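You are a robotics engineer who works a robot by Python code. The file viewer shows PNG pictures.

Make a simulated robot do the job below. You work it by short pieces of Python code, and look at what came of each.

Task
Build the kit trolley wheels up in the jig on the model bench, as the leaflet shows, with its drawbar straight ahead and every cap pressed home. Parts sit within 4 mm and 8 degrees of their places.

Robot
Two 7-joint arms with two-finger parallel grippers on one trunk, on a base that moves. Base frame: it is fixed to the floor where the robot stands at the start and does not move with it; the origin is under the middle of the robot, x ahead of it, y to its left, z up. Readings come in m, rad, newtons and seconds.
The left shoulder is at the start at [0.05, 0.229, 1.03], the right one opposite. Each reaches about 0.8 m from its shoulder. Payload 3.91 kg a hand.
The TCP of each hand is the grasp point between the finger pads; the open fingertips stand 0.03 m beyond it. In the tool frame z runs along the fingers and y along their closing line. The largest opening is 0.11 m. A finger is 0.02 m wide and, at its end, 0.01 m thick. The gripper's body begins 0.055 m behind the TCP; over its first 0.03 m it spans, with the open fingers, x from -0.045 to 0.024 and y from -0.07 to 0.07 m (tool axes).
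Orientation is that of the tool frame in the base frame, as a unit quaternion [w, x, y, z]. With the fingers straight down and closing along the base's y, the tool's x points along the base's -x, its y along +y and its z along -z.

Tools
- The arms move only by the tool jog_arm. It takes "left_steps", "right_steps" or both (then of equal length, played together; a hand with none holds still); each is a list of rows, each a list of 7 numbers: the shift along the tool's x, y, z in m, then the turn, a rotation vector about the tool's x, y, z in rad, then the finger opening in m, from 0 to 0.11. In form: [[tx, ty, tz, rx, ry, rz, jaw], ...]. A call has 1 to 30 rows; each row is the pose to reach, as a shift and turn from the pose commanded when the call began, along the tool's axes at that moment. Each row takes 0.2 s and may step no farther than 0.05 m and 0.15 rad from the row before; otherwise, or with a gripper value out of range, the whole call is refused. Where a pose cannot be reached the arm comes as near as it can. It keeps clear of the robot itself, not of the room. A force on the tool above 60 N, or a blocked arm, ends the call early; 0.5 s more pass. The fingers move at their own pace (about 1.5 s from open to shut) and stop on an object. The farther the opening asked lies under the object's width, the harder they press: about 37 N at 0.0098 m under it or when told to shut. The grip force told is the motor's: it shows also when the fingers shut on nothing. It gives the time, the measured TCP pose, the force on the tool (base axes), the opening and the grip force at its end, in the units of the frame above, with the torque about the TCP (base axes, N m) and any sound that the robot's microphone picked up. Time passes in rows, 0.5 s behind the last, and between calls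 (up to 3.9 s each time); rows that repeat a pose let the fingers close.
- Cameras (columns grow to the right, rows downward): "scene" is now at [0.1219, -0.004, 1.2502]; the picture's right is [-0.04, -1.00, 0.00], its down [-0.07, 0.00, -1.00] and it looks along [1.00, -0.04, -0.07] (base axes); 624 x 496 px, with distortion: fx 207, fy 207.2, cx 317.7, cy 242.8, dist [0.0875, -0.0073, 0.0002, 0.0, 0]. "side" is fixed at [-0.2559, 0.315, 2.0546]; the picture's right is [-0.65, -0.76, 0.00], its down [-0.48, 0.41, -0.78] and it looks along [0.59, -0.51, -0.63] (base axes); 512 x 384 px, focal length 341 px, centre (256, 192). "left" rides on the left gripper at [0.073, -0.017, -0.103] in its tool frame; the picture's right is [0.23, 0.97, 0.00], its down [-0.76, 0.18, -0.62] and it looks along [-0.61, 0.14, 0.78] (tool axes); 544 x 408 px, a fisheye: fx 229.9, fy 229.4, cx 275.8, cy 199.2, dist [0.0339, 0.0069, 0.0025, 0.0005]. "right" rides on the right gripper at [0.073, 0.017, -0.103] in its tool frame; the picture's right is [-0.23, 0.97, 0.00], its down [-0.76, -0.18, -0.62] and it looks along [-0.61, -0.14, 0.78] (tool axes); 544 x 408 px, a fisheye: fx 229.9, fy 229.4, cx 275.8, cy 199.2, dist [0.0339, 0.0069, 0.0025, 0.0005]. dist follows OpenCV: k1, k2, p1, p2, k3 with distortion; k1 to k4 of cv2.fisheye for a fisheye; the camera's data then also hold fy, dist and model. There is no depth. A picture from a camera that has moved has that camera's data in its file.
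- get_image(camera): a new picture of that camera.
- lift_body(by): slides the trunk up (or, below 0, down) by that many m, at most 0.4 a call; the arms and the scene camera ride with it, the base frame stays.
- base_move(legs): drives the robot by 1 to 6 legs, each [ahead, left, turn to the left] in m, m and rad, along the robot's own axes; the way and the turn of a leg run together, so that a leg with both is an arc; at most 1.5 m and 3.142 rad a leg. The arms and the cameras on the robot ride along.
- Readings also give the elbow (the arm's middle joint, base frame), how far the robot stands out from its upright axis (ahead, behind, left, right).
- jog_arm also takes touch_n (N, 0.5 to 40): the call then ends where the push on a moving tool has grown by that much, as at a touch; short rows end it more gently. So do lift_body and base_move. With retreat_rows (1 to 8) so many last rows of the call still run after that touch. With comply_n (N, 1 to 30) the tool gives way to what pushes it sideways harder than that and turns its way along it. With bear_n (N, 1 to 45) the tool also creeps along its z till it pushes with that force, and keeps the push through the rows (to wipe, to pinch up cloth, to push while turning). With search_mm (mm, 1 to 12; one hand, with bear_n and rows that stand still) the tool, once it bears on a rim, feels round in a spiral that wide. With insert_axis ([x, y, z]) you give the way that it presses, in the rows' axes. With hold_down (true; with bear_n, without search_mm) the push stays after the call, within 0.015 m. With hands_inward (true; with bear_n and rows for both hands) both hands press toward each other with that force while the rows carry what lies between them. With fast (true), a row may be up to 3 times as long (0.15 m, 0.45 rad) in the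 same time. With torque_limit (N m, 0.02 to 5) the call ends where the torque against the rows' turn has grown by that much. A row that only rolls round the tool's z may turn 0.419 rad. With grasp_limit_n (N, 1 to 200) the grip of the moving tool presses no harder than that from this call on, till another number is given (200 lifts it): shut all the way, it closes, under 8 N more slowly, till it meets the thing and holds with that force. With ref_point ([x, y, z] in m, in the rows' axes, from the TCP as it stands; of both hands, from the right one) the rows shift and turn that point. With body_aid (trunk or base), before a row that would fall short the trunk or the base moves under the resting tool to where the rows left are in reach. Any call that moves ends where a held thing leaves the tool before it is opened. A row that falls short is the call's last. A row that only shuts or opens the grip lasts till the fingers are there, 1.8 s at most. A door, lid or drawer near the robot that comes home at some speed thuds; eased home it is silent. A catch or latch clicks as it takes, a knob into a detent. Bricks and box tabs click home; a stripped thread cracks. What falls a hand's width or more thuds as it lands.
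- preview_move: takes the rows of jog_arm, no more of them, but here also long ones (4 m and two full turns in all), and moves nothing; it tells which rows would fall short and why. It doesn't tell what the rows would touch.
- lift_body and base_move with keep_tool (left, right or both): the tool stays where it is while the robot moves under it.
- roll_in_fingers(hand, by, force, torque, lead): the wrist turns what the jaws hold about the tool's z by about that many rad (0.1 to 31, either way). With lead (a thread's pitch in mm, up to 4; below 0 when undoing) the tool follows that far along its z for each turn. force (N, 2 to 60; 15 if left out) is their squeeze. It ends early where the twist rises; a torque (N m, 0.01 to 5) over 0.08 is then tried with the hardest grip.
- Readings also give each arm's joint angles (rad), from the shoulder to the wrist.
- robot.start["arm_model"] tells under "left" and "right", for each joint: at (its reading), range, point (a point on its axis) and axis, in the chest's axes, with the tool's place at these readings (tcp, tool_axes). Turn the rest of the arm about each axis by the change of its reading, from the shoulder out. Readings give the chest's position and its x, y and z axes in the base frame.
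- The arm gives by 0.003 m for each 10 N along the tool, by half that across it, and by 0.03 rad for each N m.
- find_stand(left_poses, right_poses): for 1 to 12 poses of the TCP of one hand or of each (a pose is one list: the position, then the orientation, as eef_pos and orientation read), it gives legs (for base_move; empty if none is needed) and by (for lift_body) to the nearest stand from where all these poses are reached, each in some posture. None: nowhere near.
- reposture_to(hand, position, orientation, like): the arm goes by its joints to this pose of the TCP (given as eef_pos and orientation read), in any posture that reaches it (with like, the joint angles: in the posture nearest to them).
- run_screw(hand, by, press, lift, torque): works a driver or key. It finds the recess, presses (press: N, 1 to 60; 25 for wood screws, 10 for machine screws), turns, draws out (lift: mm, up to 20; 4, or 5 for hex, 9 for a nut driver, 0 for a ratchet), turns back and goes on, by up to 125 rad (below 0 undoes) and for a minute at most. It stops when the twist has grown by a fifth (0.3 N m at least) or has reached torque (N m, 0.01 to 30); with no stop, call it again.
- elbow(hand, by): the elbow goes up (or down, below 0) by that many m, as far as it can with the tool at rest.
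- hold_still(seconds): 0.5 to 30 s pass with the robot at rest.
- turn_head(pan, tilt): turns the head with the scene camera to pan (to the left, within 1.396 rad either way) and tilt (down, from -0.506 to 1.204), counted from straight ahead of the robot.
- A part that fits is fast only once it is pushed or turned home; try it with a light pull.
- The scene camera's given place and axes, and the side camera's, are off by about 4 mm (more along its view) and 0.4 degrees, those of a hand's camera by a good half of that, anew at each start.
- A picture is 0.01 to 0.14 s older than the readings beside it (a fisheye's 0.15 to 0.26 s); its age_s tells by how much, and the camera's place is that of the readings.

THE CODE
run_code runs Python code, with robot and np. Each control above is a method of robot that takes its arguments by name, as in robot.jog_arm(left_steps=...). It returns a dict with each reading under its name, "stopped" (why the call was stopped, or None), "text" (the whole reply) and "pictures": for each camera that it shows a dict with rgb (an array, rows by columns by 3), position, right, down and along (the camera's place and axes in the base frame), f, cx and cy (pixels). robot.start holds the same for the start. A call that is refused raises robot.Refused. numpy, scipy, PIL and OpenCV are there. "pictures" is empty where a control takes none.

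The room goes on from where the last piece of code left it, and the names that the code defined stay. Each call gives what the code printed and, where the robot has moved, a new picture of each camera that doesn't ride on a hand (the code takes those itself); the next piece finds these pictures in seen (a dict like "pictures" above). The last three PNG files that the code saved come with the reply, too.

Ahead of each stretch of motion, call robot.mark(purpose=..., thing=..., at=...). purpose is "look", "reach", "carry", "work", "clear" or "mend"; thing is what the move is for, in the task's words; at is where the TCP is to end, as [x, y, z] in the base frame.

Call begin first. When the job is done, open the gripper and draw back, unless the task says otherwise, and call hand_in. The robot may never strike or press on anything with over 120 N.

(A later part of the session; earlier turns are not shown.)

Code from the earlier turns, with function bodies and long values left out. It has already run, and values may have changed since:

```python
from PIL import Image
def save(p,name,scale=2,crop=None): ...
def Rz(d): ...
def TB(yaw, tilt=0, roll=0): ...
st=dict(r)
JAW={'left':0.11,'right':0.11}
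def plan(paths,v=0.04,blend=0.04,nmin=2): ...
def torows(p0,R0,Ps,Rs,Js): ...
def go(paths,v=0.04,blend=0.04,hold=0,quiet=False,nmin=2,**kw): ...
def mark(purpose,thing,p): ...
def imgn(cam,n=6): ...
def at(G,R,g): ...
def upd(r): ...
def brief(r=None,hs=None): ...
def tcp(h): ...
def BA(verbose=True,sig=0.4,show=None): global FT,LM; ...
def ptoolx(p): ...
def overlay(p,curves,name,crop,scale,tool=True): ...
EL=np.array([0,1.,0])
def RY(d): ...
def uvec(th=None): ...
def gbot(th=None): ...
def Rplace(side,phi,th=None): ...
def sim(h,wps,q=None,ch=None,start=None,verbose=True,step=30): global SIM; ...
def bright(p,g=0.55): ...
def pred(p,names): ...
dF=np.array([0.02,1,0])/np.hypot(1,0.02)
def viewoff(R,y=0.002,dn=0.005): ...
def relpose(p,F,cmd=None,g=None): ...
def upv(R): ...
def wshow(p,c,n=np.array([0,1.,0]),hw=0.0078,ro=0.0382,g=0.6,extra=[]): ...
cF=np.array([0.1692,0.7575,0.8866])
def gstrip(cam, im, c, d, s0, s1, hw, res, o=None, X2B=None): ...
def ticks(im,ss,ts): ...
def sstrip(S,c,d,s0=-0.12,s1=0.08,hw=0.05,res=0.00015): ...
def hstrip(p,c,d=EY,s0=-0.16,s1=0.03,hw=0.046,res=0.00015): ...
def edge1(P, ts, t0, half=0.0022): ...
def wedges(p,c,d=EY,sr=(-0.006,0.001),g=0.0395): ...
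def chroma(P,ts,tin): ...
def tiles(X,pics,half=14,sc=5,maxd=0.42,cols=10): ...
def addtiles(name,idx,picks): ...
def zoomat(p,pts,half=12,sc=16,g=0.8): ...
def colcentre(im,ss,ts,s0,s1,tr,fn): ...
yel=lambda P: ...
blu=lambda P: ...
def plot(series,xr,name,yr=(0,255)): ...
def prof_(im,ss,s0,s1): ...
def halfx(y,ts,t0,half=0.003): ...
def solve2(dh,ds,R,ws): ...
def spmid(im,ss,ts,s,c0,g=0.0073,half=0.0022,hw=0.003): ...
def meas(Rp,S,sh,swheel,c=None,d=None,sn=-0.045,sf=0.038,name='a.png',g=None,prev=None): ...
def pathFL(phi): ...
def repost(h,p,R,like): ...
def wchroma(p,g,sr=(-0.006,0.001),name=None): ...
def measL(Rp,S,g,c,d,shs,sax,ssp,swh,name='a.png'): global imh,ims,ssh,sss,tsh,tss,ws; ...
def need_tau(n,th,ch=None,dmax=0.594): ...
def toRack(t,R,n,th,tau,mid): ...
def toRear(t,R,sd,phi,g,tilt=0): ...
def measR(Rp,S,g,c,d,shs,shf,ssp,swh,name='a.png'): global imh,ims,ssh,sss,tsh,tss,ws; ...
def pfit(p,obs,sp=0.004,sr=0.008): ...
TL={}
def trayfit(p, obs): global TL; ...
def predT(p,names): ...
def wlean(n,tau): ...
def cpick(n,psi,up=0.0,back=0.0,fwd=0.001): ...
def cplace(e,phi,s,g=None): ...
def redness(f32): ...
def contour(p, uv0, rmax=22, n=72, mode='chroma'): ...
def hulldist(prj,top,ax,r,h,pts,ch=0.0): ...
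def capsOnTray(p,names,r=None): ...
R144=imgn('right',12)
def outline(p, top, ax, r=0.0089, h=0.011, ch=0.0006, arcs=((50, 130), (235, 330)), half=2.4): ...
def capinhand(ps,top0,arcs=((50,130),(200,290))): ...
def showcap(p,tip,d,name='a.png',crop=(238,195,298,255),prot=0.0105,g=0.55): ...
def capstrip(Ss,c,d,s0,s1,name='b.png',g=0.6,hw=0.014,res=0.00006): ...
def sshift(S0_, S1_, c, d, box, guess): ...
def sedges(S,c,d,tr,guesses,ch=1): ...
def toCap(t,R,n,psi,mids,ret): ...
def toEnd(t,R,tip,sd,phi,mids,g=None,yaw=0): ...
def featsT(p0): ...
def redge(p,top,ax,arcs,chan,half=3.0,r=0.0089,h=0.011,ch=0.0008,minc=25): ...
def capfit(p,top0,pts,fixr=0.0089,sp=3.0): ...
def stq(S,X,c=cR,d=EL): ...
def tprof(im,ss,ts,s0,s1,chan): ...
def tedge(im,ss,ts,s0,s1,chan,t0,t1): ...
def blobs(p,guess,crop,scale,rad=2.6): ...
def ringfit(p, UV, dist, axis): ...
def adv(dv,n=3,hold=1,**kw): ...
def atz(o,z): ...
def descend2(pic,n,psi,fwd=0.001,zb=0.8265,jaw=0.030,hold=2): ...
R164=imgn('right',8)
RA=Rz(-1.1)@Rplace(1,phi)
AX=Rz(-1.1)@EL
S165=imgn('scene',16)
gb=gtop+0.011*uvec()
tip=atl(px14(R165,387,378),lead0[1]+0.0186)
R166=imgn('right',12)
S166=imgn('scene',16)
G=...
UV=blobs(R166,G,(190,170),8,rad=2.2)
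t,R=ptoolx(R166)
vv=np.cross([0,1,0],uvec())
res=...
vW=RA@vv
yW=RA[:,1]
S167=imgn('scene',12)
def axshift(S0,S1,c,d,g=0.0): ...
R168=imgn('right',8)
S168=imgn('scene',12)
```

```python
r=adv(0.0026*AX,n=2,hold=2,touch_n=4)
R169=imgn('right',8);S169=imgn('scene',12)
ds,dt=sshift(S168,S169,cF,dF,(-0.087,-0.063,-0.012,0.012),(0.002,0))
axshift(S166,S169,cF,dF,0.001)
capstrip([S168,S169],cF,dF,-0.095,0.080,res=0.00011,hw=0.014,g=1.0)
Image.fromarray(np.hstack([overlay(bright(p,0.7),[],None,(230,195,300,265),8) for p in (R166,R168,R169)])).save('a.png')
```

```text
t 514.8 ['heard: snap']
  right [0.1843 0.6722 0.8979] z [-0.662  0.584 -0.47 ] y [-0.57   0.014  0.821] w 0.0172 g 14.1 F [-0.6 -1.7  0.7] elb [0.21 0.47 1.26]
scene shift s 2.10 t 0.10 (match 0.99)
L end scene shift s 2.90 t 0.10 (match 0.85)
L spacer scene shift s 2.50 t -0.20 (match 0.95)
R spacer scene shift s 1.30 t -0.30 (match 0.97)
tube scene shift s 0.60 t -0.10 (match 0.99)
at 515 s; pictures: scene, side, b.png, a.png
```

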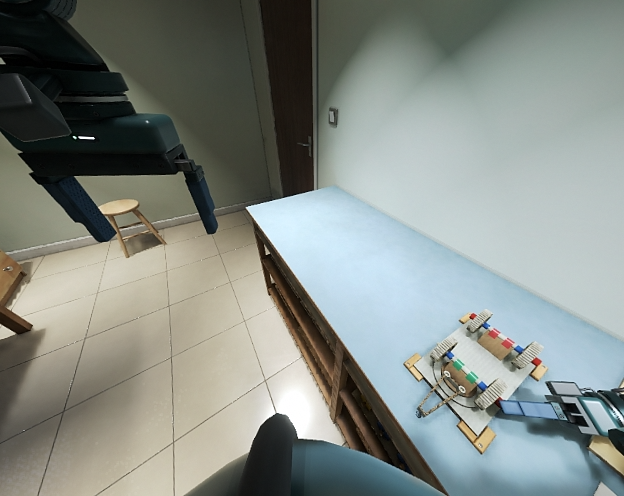

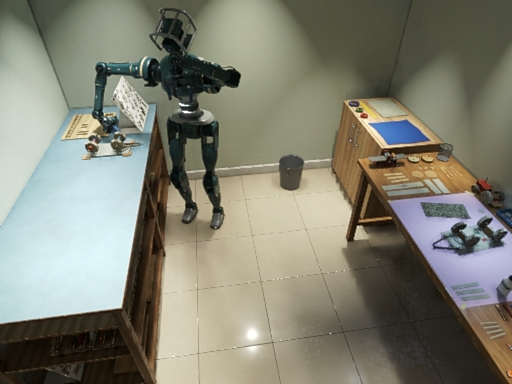

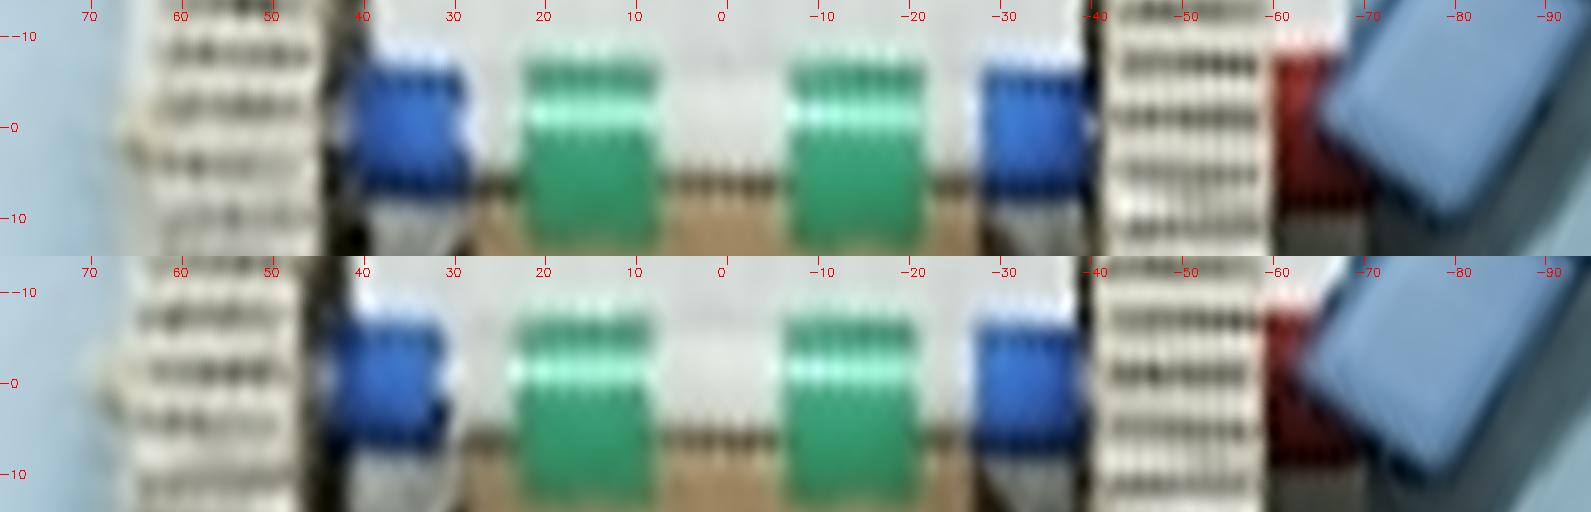

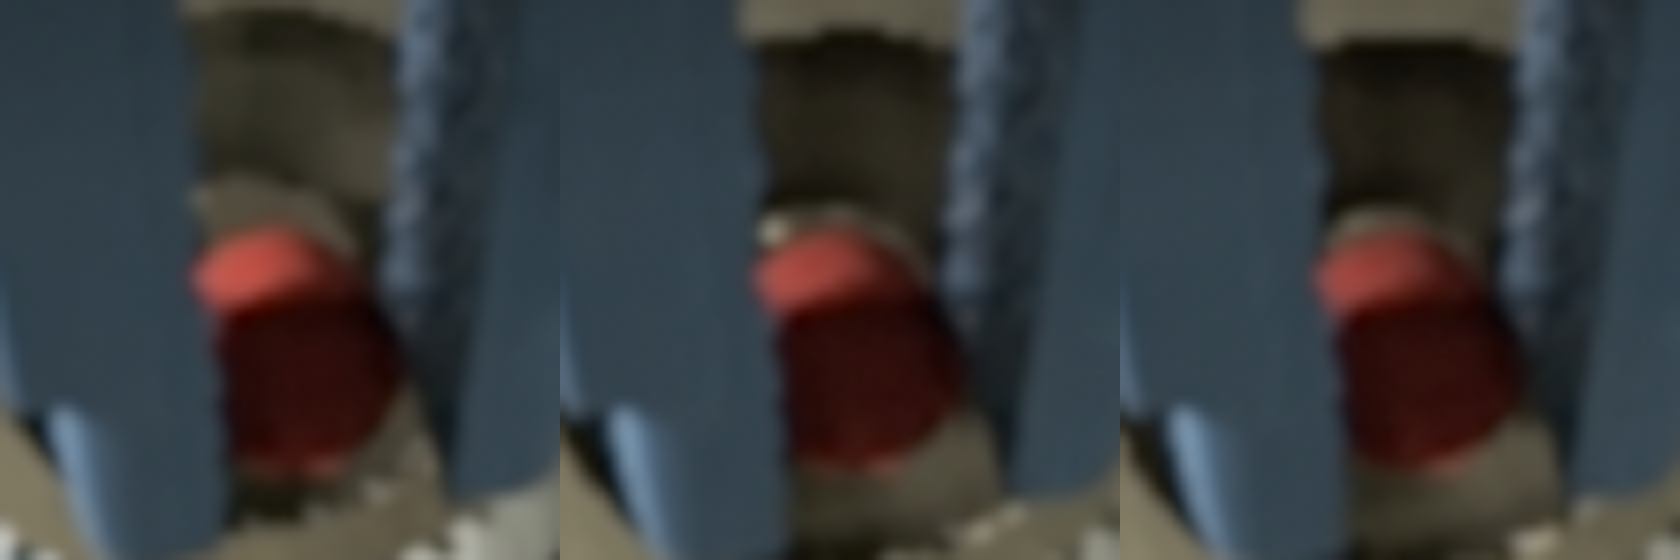

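```python
t,R=tcp('right')
ret=-0.018*AX+0.012*upv(RA)
mids=[(t+ret+0.04*upv(RA)-0.01*AX+[0,0,0.02],R,0.033),(np.array([0.30,0.60,0.99]),RY(30)@TB(90,15),0.033),(np.array([0.345,0.53,0.97]),TB(80,-25),0.033)]
tipFL=np.array([0.1705,0.8265,0.886])
print(TL['red1'])
for psi in (-95,-105,-115):
    w=toCap(t,R,'red1',psi,mids,ret);print(psi,end=' ');q1=sim('right',w)
    pk,Rk=cpick('red1',psi)
    for phi in (-10,5):
        print('   ',phi,end=' ');sim('right',toEnd(pk,Rk,tipFL,-1,phi,[(np.array([0.33,0.56,1.0]),TB(50,-15)),(np.array([0.26,0.72,1.03]),TB(-20,5)),(np.array([0.19,0.86,1.0]),TB(-80,28))],yaw=-1.1),q=q1,start=(pk,Rk))
```

```text
[0.3085 0.4408 0.8377]
-95 right err 0.0000 {'leaf': 0.029, 'wall': 0.3, 'back': 0.247, 'bench': 0.028, 'obj': 0.012} margin 0.12 dq 0.12 q4 1.35 q6 1.14 q [ 0.51  1.46 -1.57  1.35 -1.82  1.43  2.88] elb [0.22 0.5  1.22]
    -10 right err 0.0765 {'leaf': 0.033, 'wall': 0.331, 'back': 0.276, 'bench': 0.035, 'obj': 0.019} margin 0.00 dq 1.06 q4 1.37 q6 0.02 q [-1.15  2.57  0.16  1.6   2.31 -0.97  3.  ] elb [0.18 0.76 1.36]
    5 right err 0.0526 {'leaf': 0.033, 'wall': 0.328, 'back': 0.276, 'bench': 0.035, 'obj': 0.019} margin 0.00 dq 1.12 q4 1.37 q6 0.06 q [-1.15  2.57  0.18  1.62  2.34 -0.99  3.  ] elb [0.18 0.76 1.36]
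-105 right err 0.0000 {'leaf': 0.033, 'wall': 0.3, 'back': 0.247, 'bench': 0.028, 'obj': 0.012} margin 0.12 dq 0.12 q4 1.20 q6 1.14 q [ 0.52  1.42 -1.56  1.2  -1.67  1.47  2.85] elb [0.22 0.51 1.21]
    -10 right err 0.0765 {'leaf': 0.04, 'wall': 0.334, 'back': 0.271, 'bench': 0.035, 'obj': 0.019} margin 0.00 dq 1.05 q4 1.23 q6 0.01 q [-1.15  2.57  0.16  1.6   2.31 -0.97  3.  ] elb [0.18 0.76 1.36]
    5 right err 0.0527 {'leaf': 0.04, 'wall': 0.332, 'back': 0.271, 'bench': 0.035, 'obj': 0.019} margin 0.00 dq 1.11 q4 1.23 q6 0.06 q [-1.15  2.57  0.18  1.62  2.34 -0.99  3.  ] elb [0.18 0.76 1.36]
-115 right err 0.0000 {'leaf': 0.033, 'wall': 0.3, 'back': 0.247, 'bench': 0.028, 'obj': 0.012} margin 0.11 dq 0.11 q4 1.04 q6 1.14 q [ 0.53  1.38 -1.56  1.04 -1.53  1.51  2.82] elb [0.22 0.51 1.2 ]
    -10 right err 0.0765 {'leaf': 0.041, 'wall': 0.337, 'back': 0.255, 'bench': 0.035, 'obj': 0.019} margin 0.00 dq 1.06 q4 1.07 q6 0.02 q [-1.15  2.57  0.16  1.6   2.31 -0.97  3.  ] elb [0.18 0.76 1.36]
    5 right err 0.0526 {'leaf': 0.041, 'wall': 0.338, 'back': 0.255, 'bench': 0.035, 'obj': 0.019} margin 0.00 dq 1.12 q4 1.07 q6 0.06 q [-1.15  2.57  0.18  1.62  2.34 -0.99  3.  ] elb [0.18 0.76 1.36]
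at 515 s; pictures: none, as the robot has not moved
```

```python
for psi in (-95,-110):
    w=toCap(t,R,'red1',psi,mids,ret);print(psi,end=' ');q1=sim('right',w)
    pk,Rk=cpick('red1',psi)
    for k,m2 in enumerate(([(np.array([0.35,0.54,1.0]),TB(110,-20)),(np.array([0.29,0.70,1.03]),TB(185,-5)),(np.array([0.20,0.85,1.0]),TB(255,22))],
               [(np.array([0.36,0.54,1.0]),TB(110,-25)),(np.array([0.31,0.70,1.03]),TB(180,-20)),(np.array([0.21,0.85,1.0]),TB(255,15))],
               [(np.array([0.36,0.54,1.0]),TB(110,-20)),(np.array([0.29,0.70,1.03]),TB(180,10)),(np.array([0.20,0.85,1.0]),TB(255,25))])):
        for phi in (-15,0,15):
            print('   ',k,phi,end=' ');sim('right',toEnd(pk,Rk,tipFL,-1,phi,m2,yaw=-1.1),q=q1,start=(pk,Rk))
```

```text
-95 right err 0.0000 {'leaf': 0.029, 'wall': 0.3, 'back': 0.247, 'bench': 0.028, 'obj': 0.012} margin 0.12 dq 0.12 q4 1.35 q6 1.14 q [ 0.51  1.46 -1.57  1.35 -1.82  1.43  2.88] elb [0.22 0.5  1.22]
    0 -15 right err 0.0000 {'leaf': 0.033, 'wall': 0.299, 'back': 0.287, 'bench': 0.035, 'obj': 0.019} margin 0.00 dq 0.12 q4 1.37 q6 1.15 q [ 1.01  0.85 -1.46  1.54 -1.95  1.91  0.42] elb [0.2  0.68 1.15]
    0 0 right err 0.0000 {'leaf': 0.033, 'wall': 0.299, 'back': 0.287, 'bench': 0.035, 'obj': 0.019} margin 0.00 dq 0.09 q4 1.35 q6 1.15 q [ 0.93  0.87 -1.28  1.45 -1.84  1.91  0.18] elb [0.2  0.67 1.15]
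    0 15 right err 0.0000 {'leaf': 0.033, 'wall': 0.299, 'back': 0.287, 'bench': 0.035, 'obj': 0.019} margin 0.00 dq 0.10 q4 1.19 q6 1.15 q [ 0.9   0.87 -1.21  1.3  -1.69  1.91 -0.06] elb [0.2  0.67 1.14]
    1 -15 right err 0.0000 {'leaf': 0.033, 'wall': 0.308, 'back': 0.279, 'bench': 0.035, 'obj': 0.019} margin 0.00 dq 0.15 q4 1.37 q6 1.13 q [ 1.01  0.85 -1.45  1.54 -1.95  1.92  0.42] elb [0.2  0.68 1.15]
    1 0 right err 0.0000 {'leaf': 0.033, 'wall': 0.308, 'back': 0.279, 'bench': 0.035, 'obj': 0.019} margin 0.00 dq 0.09 q4 1.35 q6 1.13 q [ 0.92  0.87 -1.26  1.45 -1.85  1.92  0.18] elb [0.2  0.67 1.14]
    1 15 right err 0.0000 {'leaf': 0.033, 'wall': 0.308, 'back': 0.279, 'bench': 0.035, 'obj': 0.019} margin 0.00 dq 0.10 q4 1.19 q6 1.13 q [ 0.89  0.87 -1.2   1.3  -1.7   1.92 -0.06] elb [0.2  0.67 1.14]
    2 -15 right err 0.0000 {'leaf': 0.033, 'wall': 0.301, 'back': 0.277, 'bench': 0.035, 'obj': 0.019} margin 0.00 dq 0.10 q4 1.37 q6 1.17 q [ 1.01  0.85 -1.46  1.54 -1.94  1.91  0.43] elb [0.2  0.68 1.16]
    2 0 right err 0.0000 {'leaf': 0.033, 'wall': 0.301, 'back': 0.277, 'bench': 0.035, 'obj': 0.019} margin 0.02 dq 0.09 q4 1.35 q6 1.17 q [ 0.96  0.88 -1.33  1.45 -1.81  1.89  0.19] elb [0.2  0.67 1.15]
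    2 15 right err 0.0000 {'leaf': 0.033, 'wall': 0.301, 'back': 0.277, 'bench': 0.035, 'obj': 0.019} margin 0.02 dq 0.10 q4 1.19 q6 1.17 q [ 0.94  0.88 -1.27  1.3  -1.66  1.89 -0.06] elb [0.2  0.67 1.15]
-110 right err 0.0000 {'leaf': 0.033, 'wall': 0.3, 'back': 0.247, 'bench': 0.028, 'obj': 0.012} margin 0.11 dq 0.11 q4 1.12 q6 1.14 q [ 0.53  1.4  -1.56  1.12 -1.6   1.49  2.84] elb [0.22 0.51 1.21]
    0 -15 right err 0.0000 {'leaf': 0.041, 'wall': 0.299, 'back': 0.27, 'bench': 0.035, 'obj': 0.019} margin 0.00 dq 0.12 q4 1.15 q6 1.15 q [ 1.01  0.85 -1.46  1.54 -1.94  1.91  0.42] elb [0.2  0.68 1.15]
    0 0 right err 0.0000 {'leaf': 0.041, 'wall': 0.299, 'back': 0.27, 'bench': 0.035, 'obj': 0.019} margin 0.00 dq 0.09 q4 1.15 q6 1.15 q [ 0.92  0.87 -1.28  1.45 -1.84  1.91  0.18] elb [0.2  0.67 1.15]
    0 15 right err 0.0000 {'leaf': 0.041, 'wall': 0.299, 'back': 0.27, 'bench': 0.035, 'obj': 0.019} margin 0.00 dq 0.10 q4 1.15 q6 1.15 q [ 0.9   0.87 -1.21  1.3  -1.69  1.91 -0.06] elb [0.2  0.67 1.14]
    1 -15 right err 0.0000 {'leaf': 0.041, 'wall': 0.308, 'back': 0.27, 'bench': 0.035, 'obj': 0.019} margin 0.00 dq 0.15 q4 1.15 q6 1.13 q [ 1.01  0.85 -1.45  1.54 -1.95  1.92  0.42] elb [0.2  0.68 1.15]
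    1 0 right err 0.0000 {'leaf': 0.041, 'wall': 0.308, 'back': 0.27, 'bench': 0.035, 'obj': 0.019} margin 0.00 dq 0.09 q4 1.15 q6 1.14 q [ 0.92  0.87 -1.26  1.45 -1.85  1.92  0.18] elb [0.2  0.67 1.14]
    1 15 right err 0.0000 {'leaf': 0.041, 'wall': 0.308, 'back': 0.27, 'bench': 0.035, 'obj': 0.019} margin 0.00 dq 0.10 q4 1.15 q6 1.13 q [ 0.89  0.87 -1.2   1.3  -1.7   1.92 -0.06] elb [0.2  0.67 1.14]
    2 -15 right err 0.0000 {'leaf': 0.041, 'wall': 0.3, 'back': 0.27, 'bench': 0.035, 'obj': 0.019} margin 0.00 dq 0.10 q4 1.15 q6 1.17 q [ 1.01  0.85 -1.46  1.54 -1.94  1.91  0.43] elb [0.2  0.68 1.16]
    2 0 right err 0.0000 {'leaf': 0.041, 'wall': 0.3, 'back': 0.27, 'bench': 0.035, 'obj': 0.019} margin 0.02 dq 0.09 q4 1.15 q6 1.17 q [ 0.96  0.88 -1.34  1.45 -1.81  1.89  0.19] elb [0.2  0.67 1.15]
    2 15 right err 0.0000 {'leaf': 0.041, 'wall': 0.3, 'back': 0.27, 'bench': 0.035, 'obj': 0.019} margin 0.02 dq 0.10 q4 1.15 q6 1.17 q [ 0.94  0.88 -1.28  1.3  -1.66  1.89 -0.06] elb [0.2  0.67 1.15]
at 515 s; pictures: none, as the robot has not moved
```

```python
psi=-105
w=toCap(t,R,'red1',psi,mids,ret);q1=sim('right',w);pk,Rk=cpick('red1',psi)
m2=[(np.array([0.36,0.54,1.0]),TB(110,-20)),(np.array([0.29,0.70,1.03]),TB(180,10)),(np.array([0.20,0.85,1.0]),TB(255,25))]
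w2=toEnd(pk,Rk,tipFL,-1,0,m2,yaw=-1.1)
sim('right',w2,q=q1,start=(pk,Rk))
for p_,q_,c_,e_ in SIM['tr'][::2]: print(p_.round(3),q_.round(2))
allw=[(x[0],x[1]) for x in w]+w2
rows=torows(t,R,[x[0] for x in allw],[x[1] for x in allw],[0.03]*len(allw))
print(robot.preview_move(right_steps=rows)['text'][:1500])
```

```text
right err 0.0000 {'leaf': 0.033, 'wall': 0.3, 'back': 0.247, 'bench': 0.028, 'obj': 0.012} margin 0.12 dq 0.12 q4 1.20 q6 1.14 q [ 0.52  1.42 -1.56  1.2  -1.67  1.47  2.85] elb [0.22 0.51 1.21]
right err 0.0000 {'leaf': 0.04, 'wall': 0.3, 'back': 0.276, 'bench': 0.035, 'obj': 0.019} margin 0.02 dq 0.08 q4 1.23 q6 1.17 q [ 0.96  0.88 -1.34  1.45 -1.81  1.89  0.19] elb [0.2  0.67 1.15]
[0.313 0.459 0.862] [ 0.53  1.44 -1.55  1.23 -1.67  1.48  2.85]
[0.316 0.464 0.902] [ 0.58  1.57 -1.52  1.39 -1.7   1.51  2.84]
[0.326 0.481 0.923] [ 0.61  1.68 -1.48  1.52 -1.74  1.45  2.76]
[0.336 0.498 0.945] [ 0.65  1.77 -1.45  1.62 -1.75  1.38  2.65]
[0.345 0.514 0.967] [ 0.69  1.86 -1.42  1.69 -1.74  1.3   2.53]
[0.355 0.531 0.988] [ 0.74  1.94 -1.4   1.74 -1.7   1.21  2.37]
[0.356 0.55  1.002] [ 0.77  1.97 -1.38  1.77 -1.65  1.17  2.21]
[0.346 0.572 1.006] [ 0.79  1.97 -1.36  1.8  -1.62  1.17  2.06]
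[0.337 0.593 1.01 ] [ 0.82  1.97 -1.33  1.82 -1.57  1.18  1.9 ]
[0.327 0.614 1.014] [ 0.84  1.95 -1.31  1.83 -1.52  1.19  1.74]
[0.318 0.636 1.018] [ 0.86  1.92 -1.29  1.83 -1.47  1.22  1.58]
[0.309 0.657 1.022] [ 0.88  1.89 -1.26  1.83 -1.42  1.25  1.43]
[0.299 0.679 1.026] [ 0.9   1.84 -1.24  1.81 -1.37  1.29  1.27]
[0.29  0.7   1.029] [ 0.92  1.79 -1.21  1.79 -1.34  1.35  1.13]
[0.278 0.72  1.026] [ 0.92  1.7  -1.17  1.77 -1.37  1.43  1.04]
[0.266 0.74  1.022] [ 0.93  1.61 -1.15  1.76 -1.41  1.52  0.95]
[0.254 0.76  1.018] [ 0.94  1.51 -1.13  1.74 -1.45  1.61  0.86]
[0.242 0.78  1.014] [ 0.96  1.41 -1.12  1.72 -1.5   1.69  0.76]
[0.23 0.8  1.01] [ 0.99  1.31 -1.13  1.69 -1.54  1.77  0.66]
[0.218 0.82  1.006] [ 1.02  1.22 -1.14  1.65 -1.59  1.84  0.55]
[0.206 0.84  1.002] [ 1.04  1.12 -1.17  1.62 -1.63  1.89  0.43]
[0.193 0.858 0.986] [ 1.06  1.   -1.22  1.55 -1.69  1.95  0.32]
[0.177 0.875 0.955] [ 1.06  0.86 -1.29  1.42 -1.77  1.99  0.21]
[0.174 0.869 0.907] [ 1.    0.81 -1.34  1.35 -1.82  1.9   0.16]
[0.173 0.845 0.905] [ 0.96  0.88 -1.34  1.45 -1.81  1.89  0.19]
right hand would fall short: row 12, 13, 14 (row 12: joint 7 at its end (1 is at the shoulder); short by 0.029 m and 2.758 rad; another posture of the arm reaches the last pose; with body_aid the robot looks for a place from which the rows are in reach)
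at 515 s; pictures: scene, side
```

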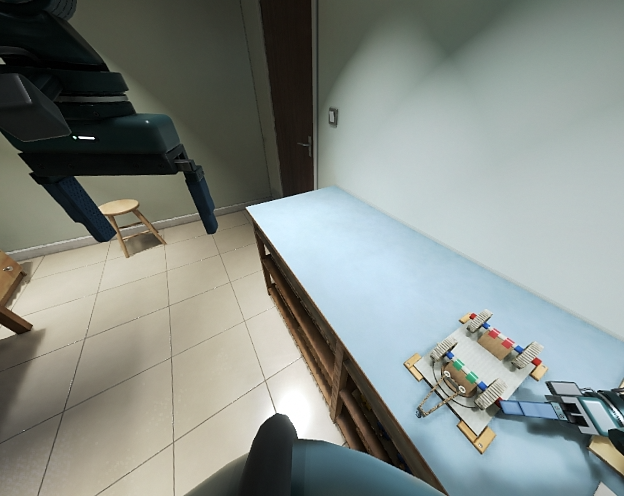

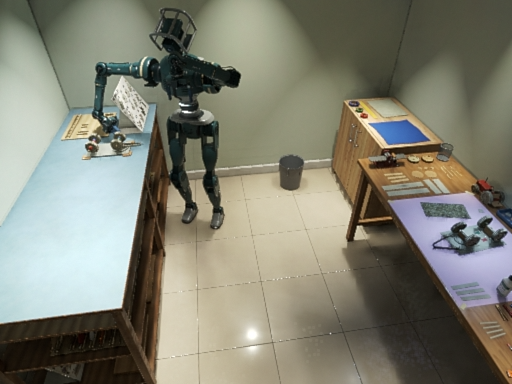

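```python
mark('clear','red cap',t+ret)
r=upd(robot.jog_arm(right_steps=[[0,0,0,0,0,0,0.027]]));JAW['right']=0.027;brief(r)
t,R=tcp('right')
w=toCap(t,R,'red1',psi,mids,ret)
mark('reach','red cap',pk)
r=go({'right':w[:-1]},hold=3)
print(np.round(st['right_joint angles'],2))
R170=imgn('right',8);S170=imgn('scene',12)
save(R170['sh'][::-1,::-1],'a.png',3,(20,140,524,408))
capstrip([S169,S170],cF,dF,-0.085,0.085,res=0.00011,hw=0.014,g=1.0)
o=capsOnTray(R170,['red1']);print(TL['red1'])
```

```text
t 515.4 
  right [0.1836 0.6736 0.8983] z [-0.663  0.584 -0.468] y [-0.57   0.013  0.822] w 0.0274 g 0.0 F [ 0.1 -0.1  0. ] elb [0.21 0.47 1.26]
t 520.5 
  right [0.3143 0.4625 0.8729] z [-0.21  -0.793 -0.572] y [-0.966  0.26  -0.005] w 0.0331 g 0.1 F [-0.7  0.   0.3] elb [0.22 0.49 1.22]
[ 0.43  1.46 -1.41  1.26 -1.7   1.52  2.86]
r 8.85 h 10.83 med 0.13 {'red1': array([0.3107, 0.44  ])}
[0.3085 0.4408 0.8377]
at 521 s; pictures: scene, side, a.png, b.png
```

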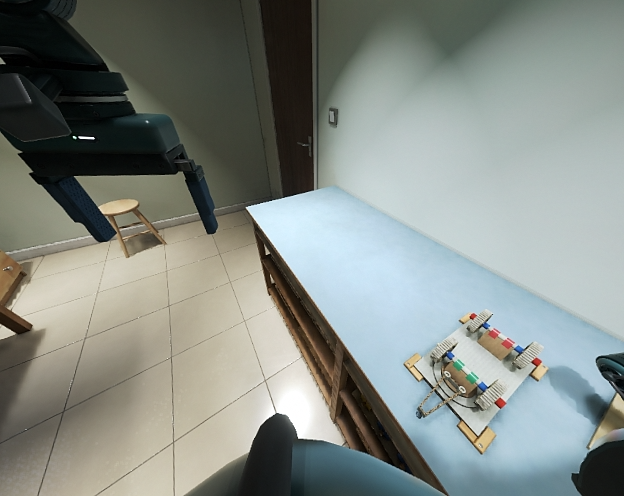

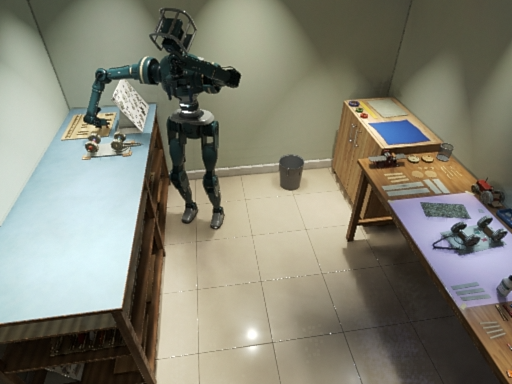

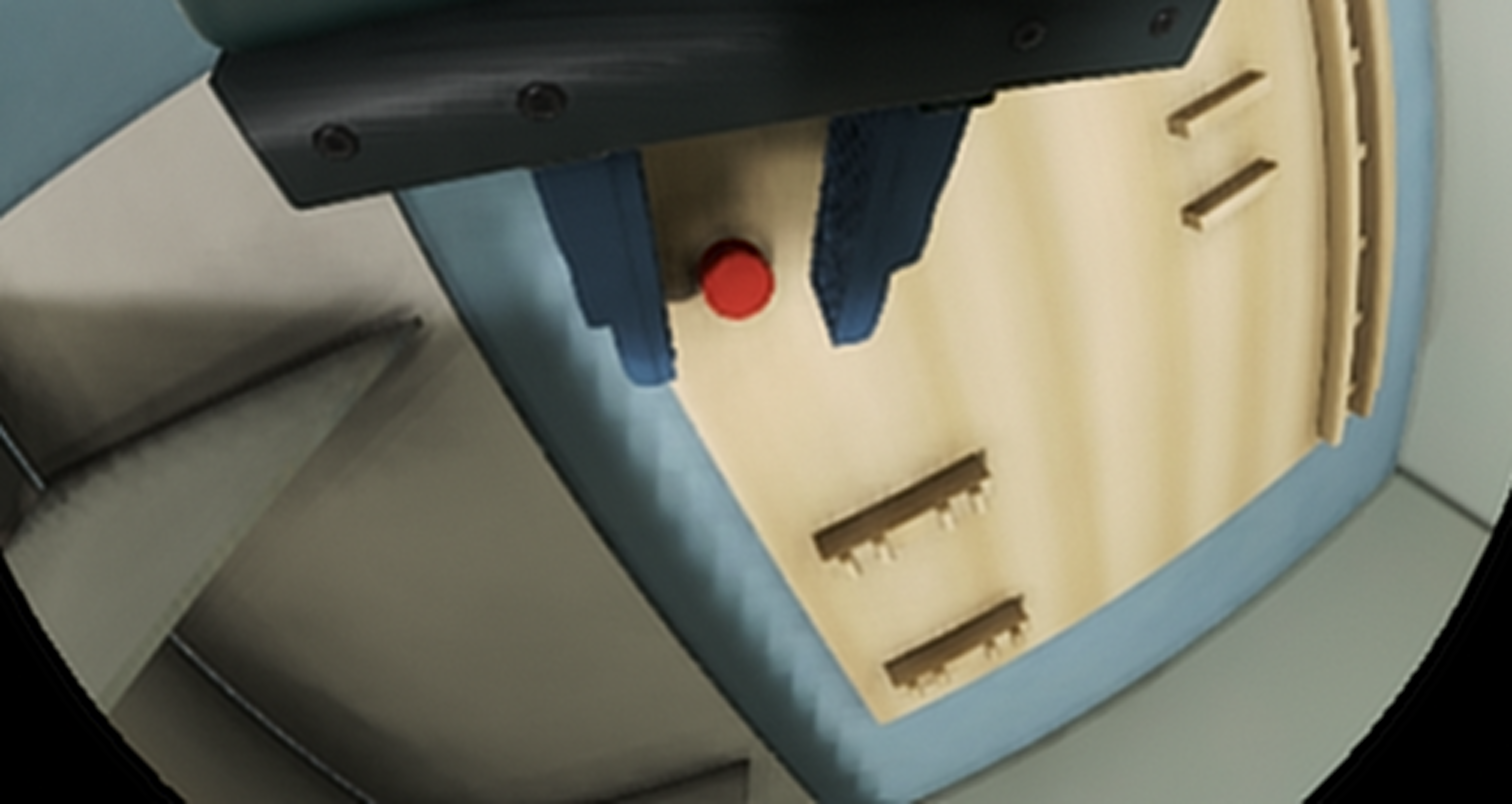

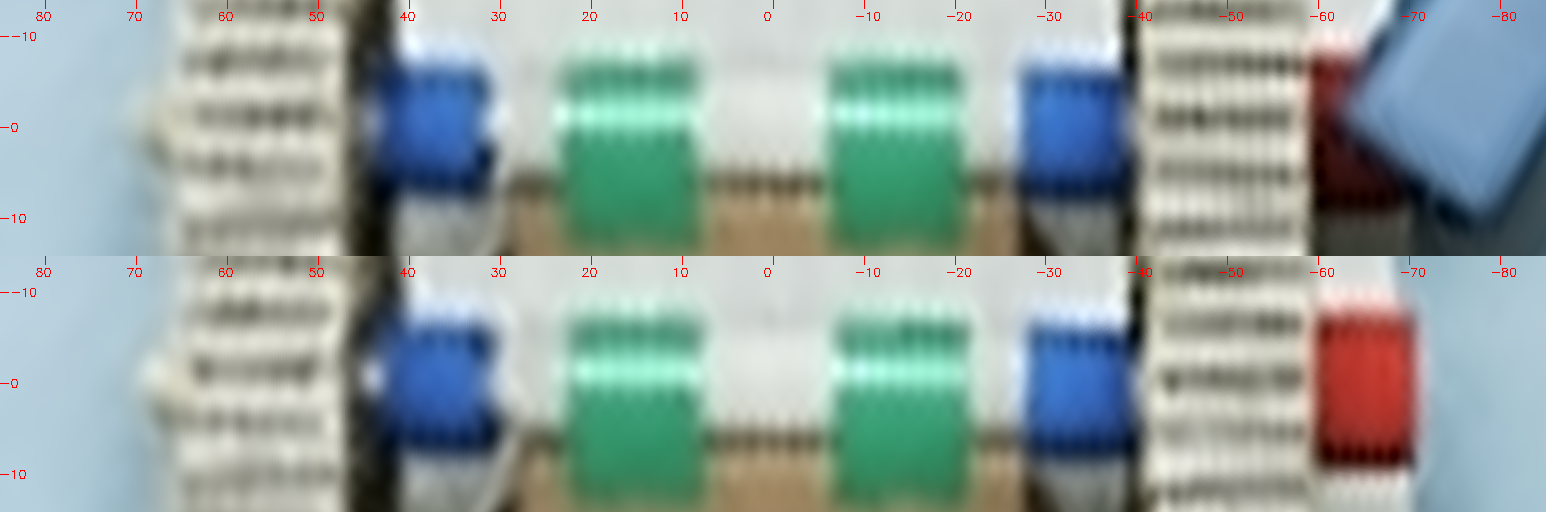

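```python
TL['red1']=LM['red1']=o['red1']
r=descend2(R170,'red1',psi,fwd=0.001,zb=0.8263,jaw=0.030,hold=1)
R171=imgn('right',8)
t,R0_=ptoolx(R171);print('gbot at',t+R0_@gbot(),'reading',tcp('right')[0]+tcp('right')[1]@gbot())
L=relpose(R171,featsT(R170),None,gbot())
top0=(LM['red1']-t)@R0_;print(top0)
top,_=capinhand([R171],top0,arcs=((50,130),(170,330)))
save(R171['sh'][::-1,::-1],'a.png',6,(190,170,350,290))
```

```text
t 522.0 
  right [0.3175 0.46   0.8543] z [-0.215 -0.79  -0.574] y [-0.965  0.261  0.002] w 0.0302 g 0.1 F [-0.7 -0.8  1.6] elb [0.22 0.51 1.21]
gbot at [0.3118 0.4405 0.8256] reading [0.3122 0.4409 0.8261]
0 87 lead [310.97 439.92 826.53] moved [  1.96  -3.09 -18.36] read [  3.2  -2.5 -18.6] rot [ 6.4 10.4 -1.2] med 0.39
[-0.0013  0.0009  0.0261]
top [-2.27  0.24 25.46] r 8.92 n 60 med 0.07
at 522 s; pictures: scene, side, a.png
```

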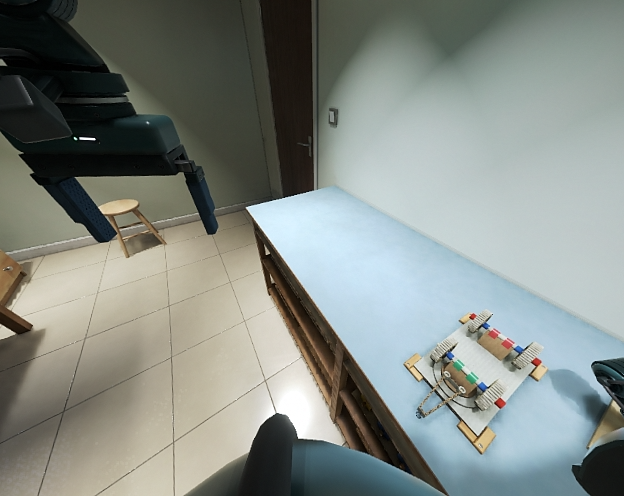

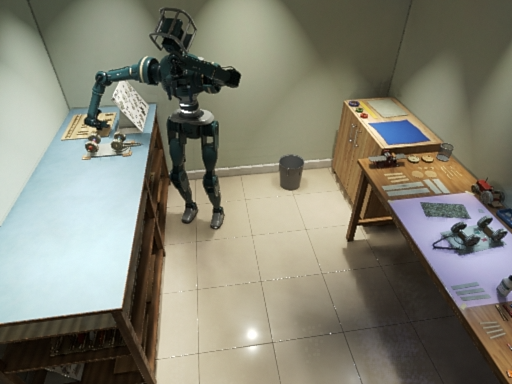

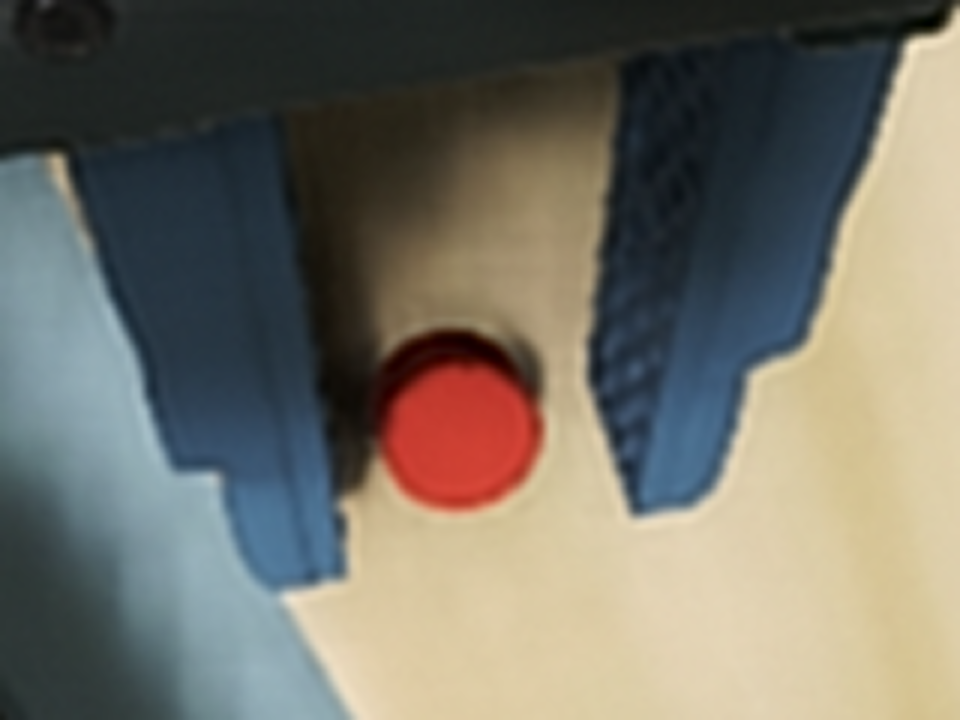

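```python
sh_=list(0.0008*vv)
r=upd(robot.jog_arm(right_steps=[sh_+[0,0,0,0.026],sh_+[0,0,0,0.0]],grasp_limit_n=15));JAW['right']=0.0;brief(r)
R172=imgn('right',8)
L=relpose(R172,featsT(R171),None,gbot())
t,R0_=ptoolx(R172);print('gbot at',t+R0_@gbot(),'reading',tcp('right')[0]+tcp('right')[1]@gbot())
top,_=capinhand([R172],np.array([-0.0027,-0.0003,0.0248]),arcs=((50,130),(200,290)))
Image.fromarray(np.hstack([overlay(bright(p,0.7),[],None,(243,212,293,258),10) for p in (R144,R164,R172)])).save('a.png')
gtop=top.copy();gb=gtop+0.011*uvec()
t,R=tcp('right')
tipFL=np.array([0.1705,0.8262,0.886])
def pathFL(phi):
    RA=Rz(-1.1)@Rplace(-1,phi);AX=-(Rz(-1.1)@EL);pA=at(tipFL-0.016*AX+viewoff(RA,0.003,0.0055),RA,gb)
    return [(t+[0,0,0.04],R),(np.array([0.355,0.54,1.0]),TB(110,-20)),(np.array([0.29,0.70,1.02]),TB(180,10)),(np.array([0.20,0.845,0.995]),TB(250,20)),(pA-0.004*AX+0.045*upv(RA),Rz(-4)@Rplace(-1,phi,61)),(pA,RA)],RA,AX
for phi in (-10,0,10,20):
    w,RA,AX=pathFL(phi);print(phi,end=' ');sim('right',w+[(w[-1][0]+0.026*AX+0.006*upv(RA),RA)]);print('   max q6',max(x[1][5] for x in SIM['tr']).round(2))
```

```text
t 523.3 
  right [0.317  0.4605 0.8544] z [-0.214 -0.788 -0.578] y [-0.965  0.261  0.001] w 0.0173 g 13.9 F [ 0.   0.4 -0.5] elb [0.21 0.51 1.21]
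0 108 lead [312.08 440.81 825.15] moved [ 0.25  0.26 -0.42] read [-0.4  0.6  0.1] rot [ 3.3 -3.8  0.4] med 0.31
gbot at [0.3112 0.4414 0.8256] reading [0.3119 0.4416 0.8261]
top [-1.81 -0.49 25.27] r 8.92 n 39 med 0.07
-10 right err 0.0000 {'leaf': 0.04, 'wall': 0.302, 'back': 0.28, 'bench': 0.035, 'obj': 0.019} margin 0.08 dq 0.09 q4 1.20 q6 1.15 q [ 0.97  0.87 -1.38  1.52 -1.92  1.91  0.34] elb [0.2  0.67 1.15]
   max q6 1.93
0 right err 0.0000 {'leaf': 0.04, 'wall': 0.302, 'back': 0.28, 'bench': 0.035, 'obj': 0.019} margin 0.11 dq 0.09 q4 1.20 q6 1.15 q [ 0.96  0.89 -1.33  1.45 -1.81  1.89  0.18] elb [0.2  0.67 1.15]
   max q6 1.9
10 right err 0.0000 {'leaf': 0.04, 'wall': 0.302, 'back': 0.28, 'bench': 0.035, 'obj': 0.019} margin 0.12 dq 0.09 q4 1.20 q6 1.15 q [ 0.95  0.89 -1.3   1.35 -1.71  1.88  0.02] elb [0.2  0.67 1.15]
   max q6 1.88
20 right err 0.0000 {'leaf': 0.04, 'wall': 0.302, 'back': 0.28, 'bench': 0.035, 'obj': 0.019} margin 0.10 dq 0.11 q4 1.14 q6 1.15 q [ 0.94  0.87 -1.27  1.23 -1.61  1.9  -0.15] elb [0.2  0.67 1.15]
   max q6 1.9
at 523 s; pictures: scene, side, a.png
```

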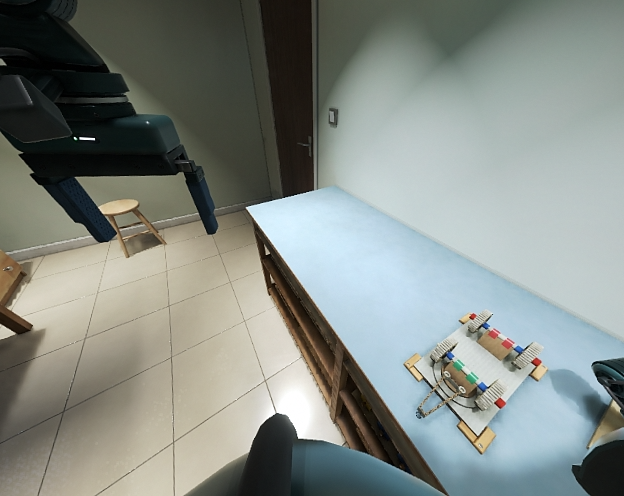

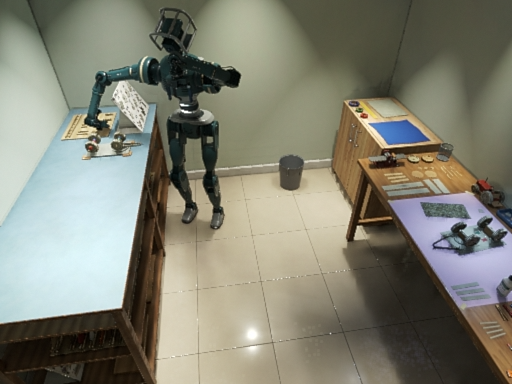

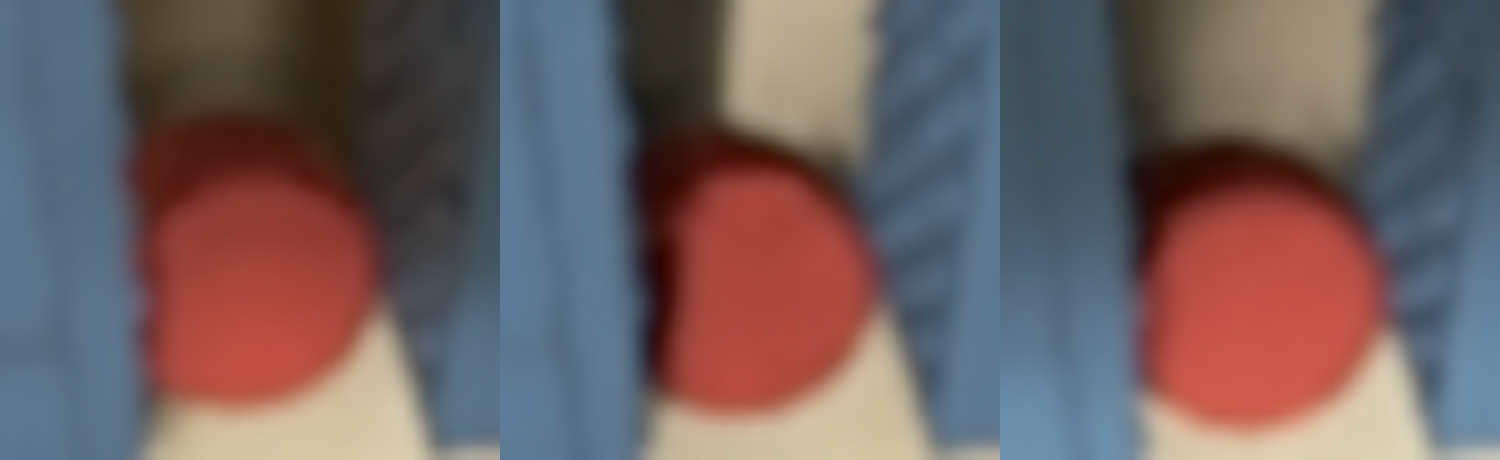

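```python
gtop=np.array([-0.0019,-0.0004,0.0254]);gb=gtop+0.011*uvec()
phi=8
w,RA,AX=pathFL(phi)
ww=w+[(w[-1][0]+0.026*AX+0.006*upv(RA),RA)]
rows=np.array(torows(t,R,[x[0] for x in ww],[x[1] for x in ww],[0.0]*len(ww)))
for i in range(1,len(rows)):
    v0,v1=rows[i-1,3:6],rows[i,3:6];n1=np.linalg.norm(v1)
    if n1>1e-6:
        alt=v1*(1-2*np.pi/n1)
        if np.linalg.norm(alt-v0)<np.linalg.norm(v1-v0): rows[i,3:6]=alt
print(rows.round(3),np.linalg.norm(rows[:,3:6],axis=1).round(2))
print(robot.preview_move(right_steps=rows.tolist())['text'][:800])
pl=plan({'right':[(p_,R_,0.0) for p_,R_ in w]}); print(len(pl['right'][0]))
```

```text
[[ 0.033  0.    -0.023  0.     0.     0.     0.   ]
 [ 0.069 -0.016 -0.155  0.379 -0.586 -0.494  0.   ]
 [ 0.006  0.089 -0.279  0.727 -0.781 -1.766  0.   ]
 [-0.082  0.214 -0.359  0.917 -0.078 -2.933  0.   ]
 [-0.137  0.237 -0.348  0.729  0.045 -3.299  0.   ]
 [-0.17   0.242 -0.318  0.554  0.128 -3.365  0.   ]
 [-0.151  0.235 -0.301  0.554  0.128 -3.365  0.   ]] [0.   0.86 2.06 3.07 3.38 3.41 3.41]
every row is in reach
35
at 523 s; pictures: scene, side
```

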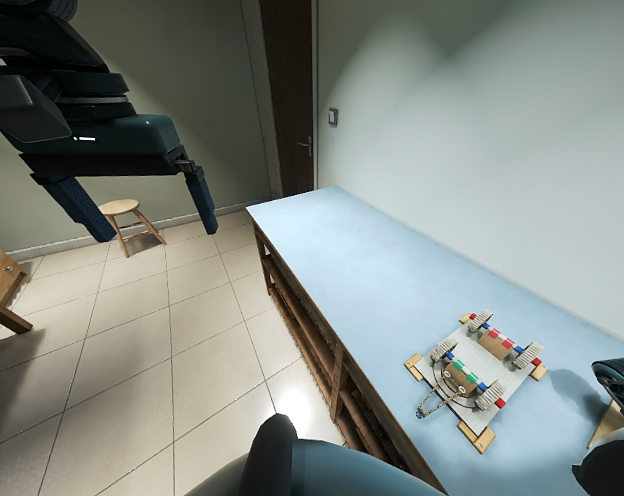

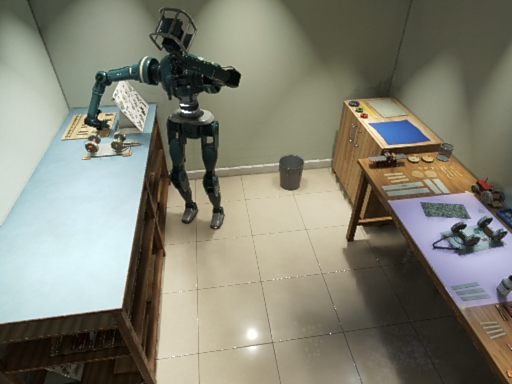

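```python
mark('carry','red cap to the front left axle end',at(tipFL+0.0086*AX,RA,gb))
r=go({'right':[(p_,R_,0.0) for p_,R_ in w]},hold=4)
print(np.round(st['right_joint angles'],2),w[-1][0])
R173=imgn('right',16);S173=imgn('scene',16)
save(R173['sh'][::-1,::-1],'a.png',3,(20,140,524,408))
capstrip([S170,S173],cF,dF,0.025,0.110,res=0.00006,hw=0.016,g=0.7)
pred(R173,['sFR','sBR','sFL','sBL'])
```

```text
t 531.7 
  right [0.1747 0.8677 0.8994] z [-0.123 -0.572 -0.811] y [ 0.99  -0.016 -0.139] w 0.0174 g 14.1 F [ 0.3 -0.5 -0.3] elb [0.2  0.69 1.15]
[ 1.01  0.81 -1.37  1.26 -1.71  1.86  0.03] [0.1767 0.8692 0.8996]
sFR 812 251
sBR 242 277
sFL 976 434
sBL 26 469
at 532 s; pictures: scene, side, a.png, b.png
```

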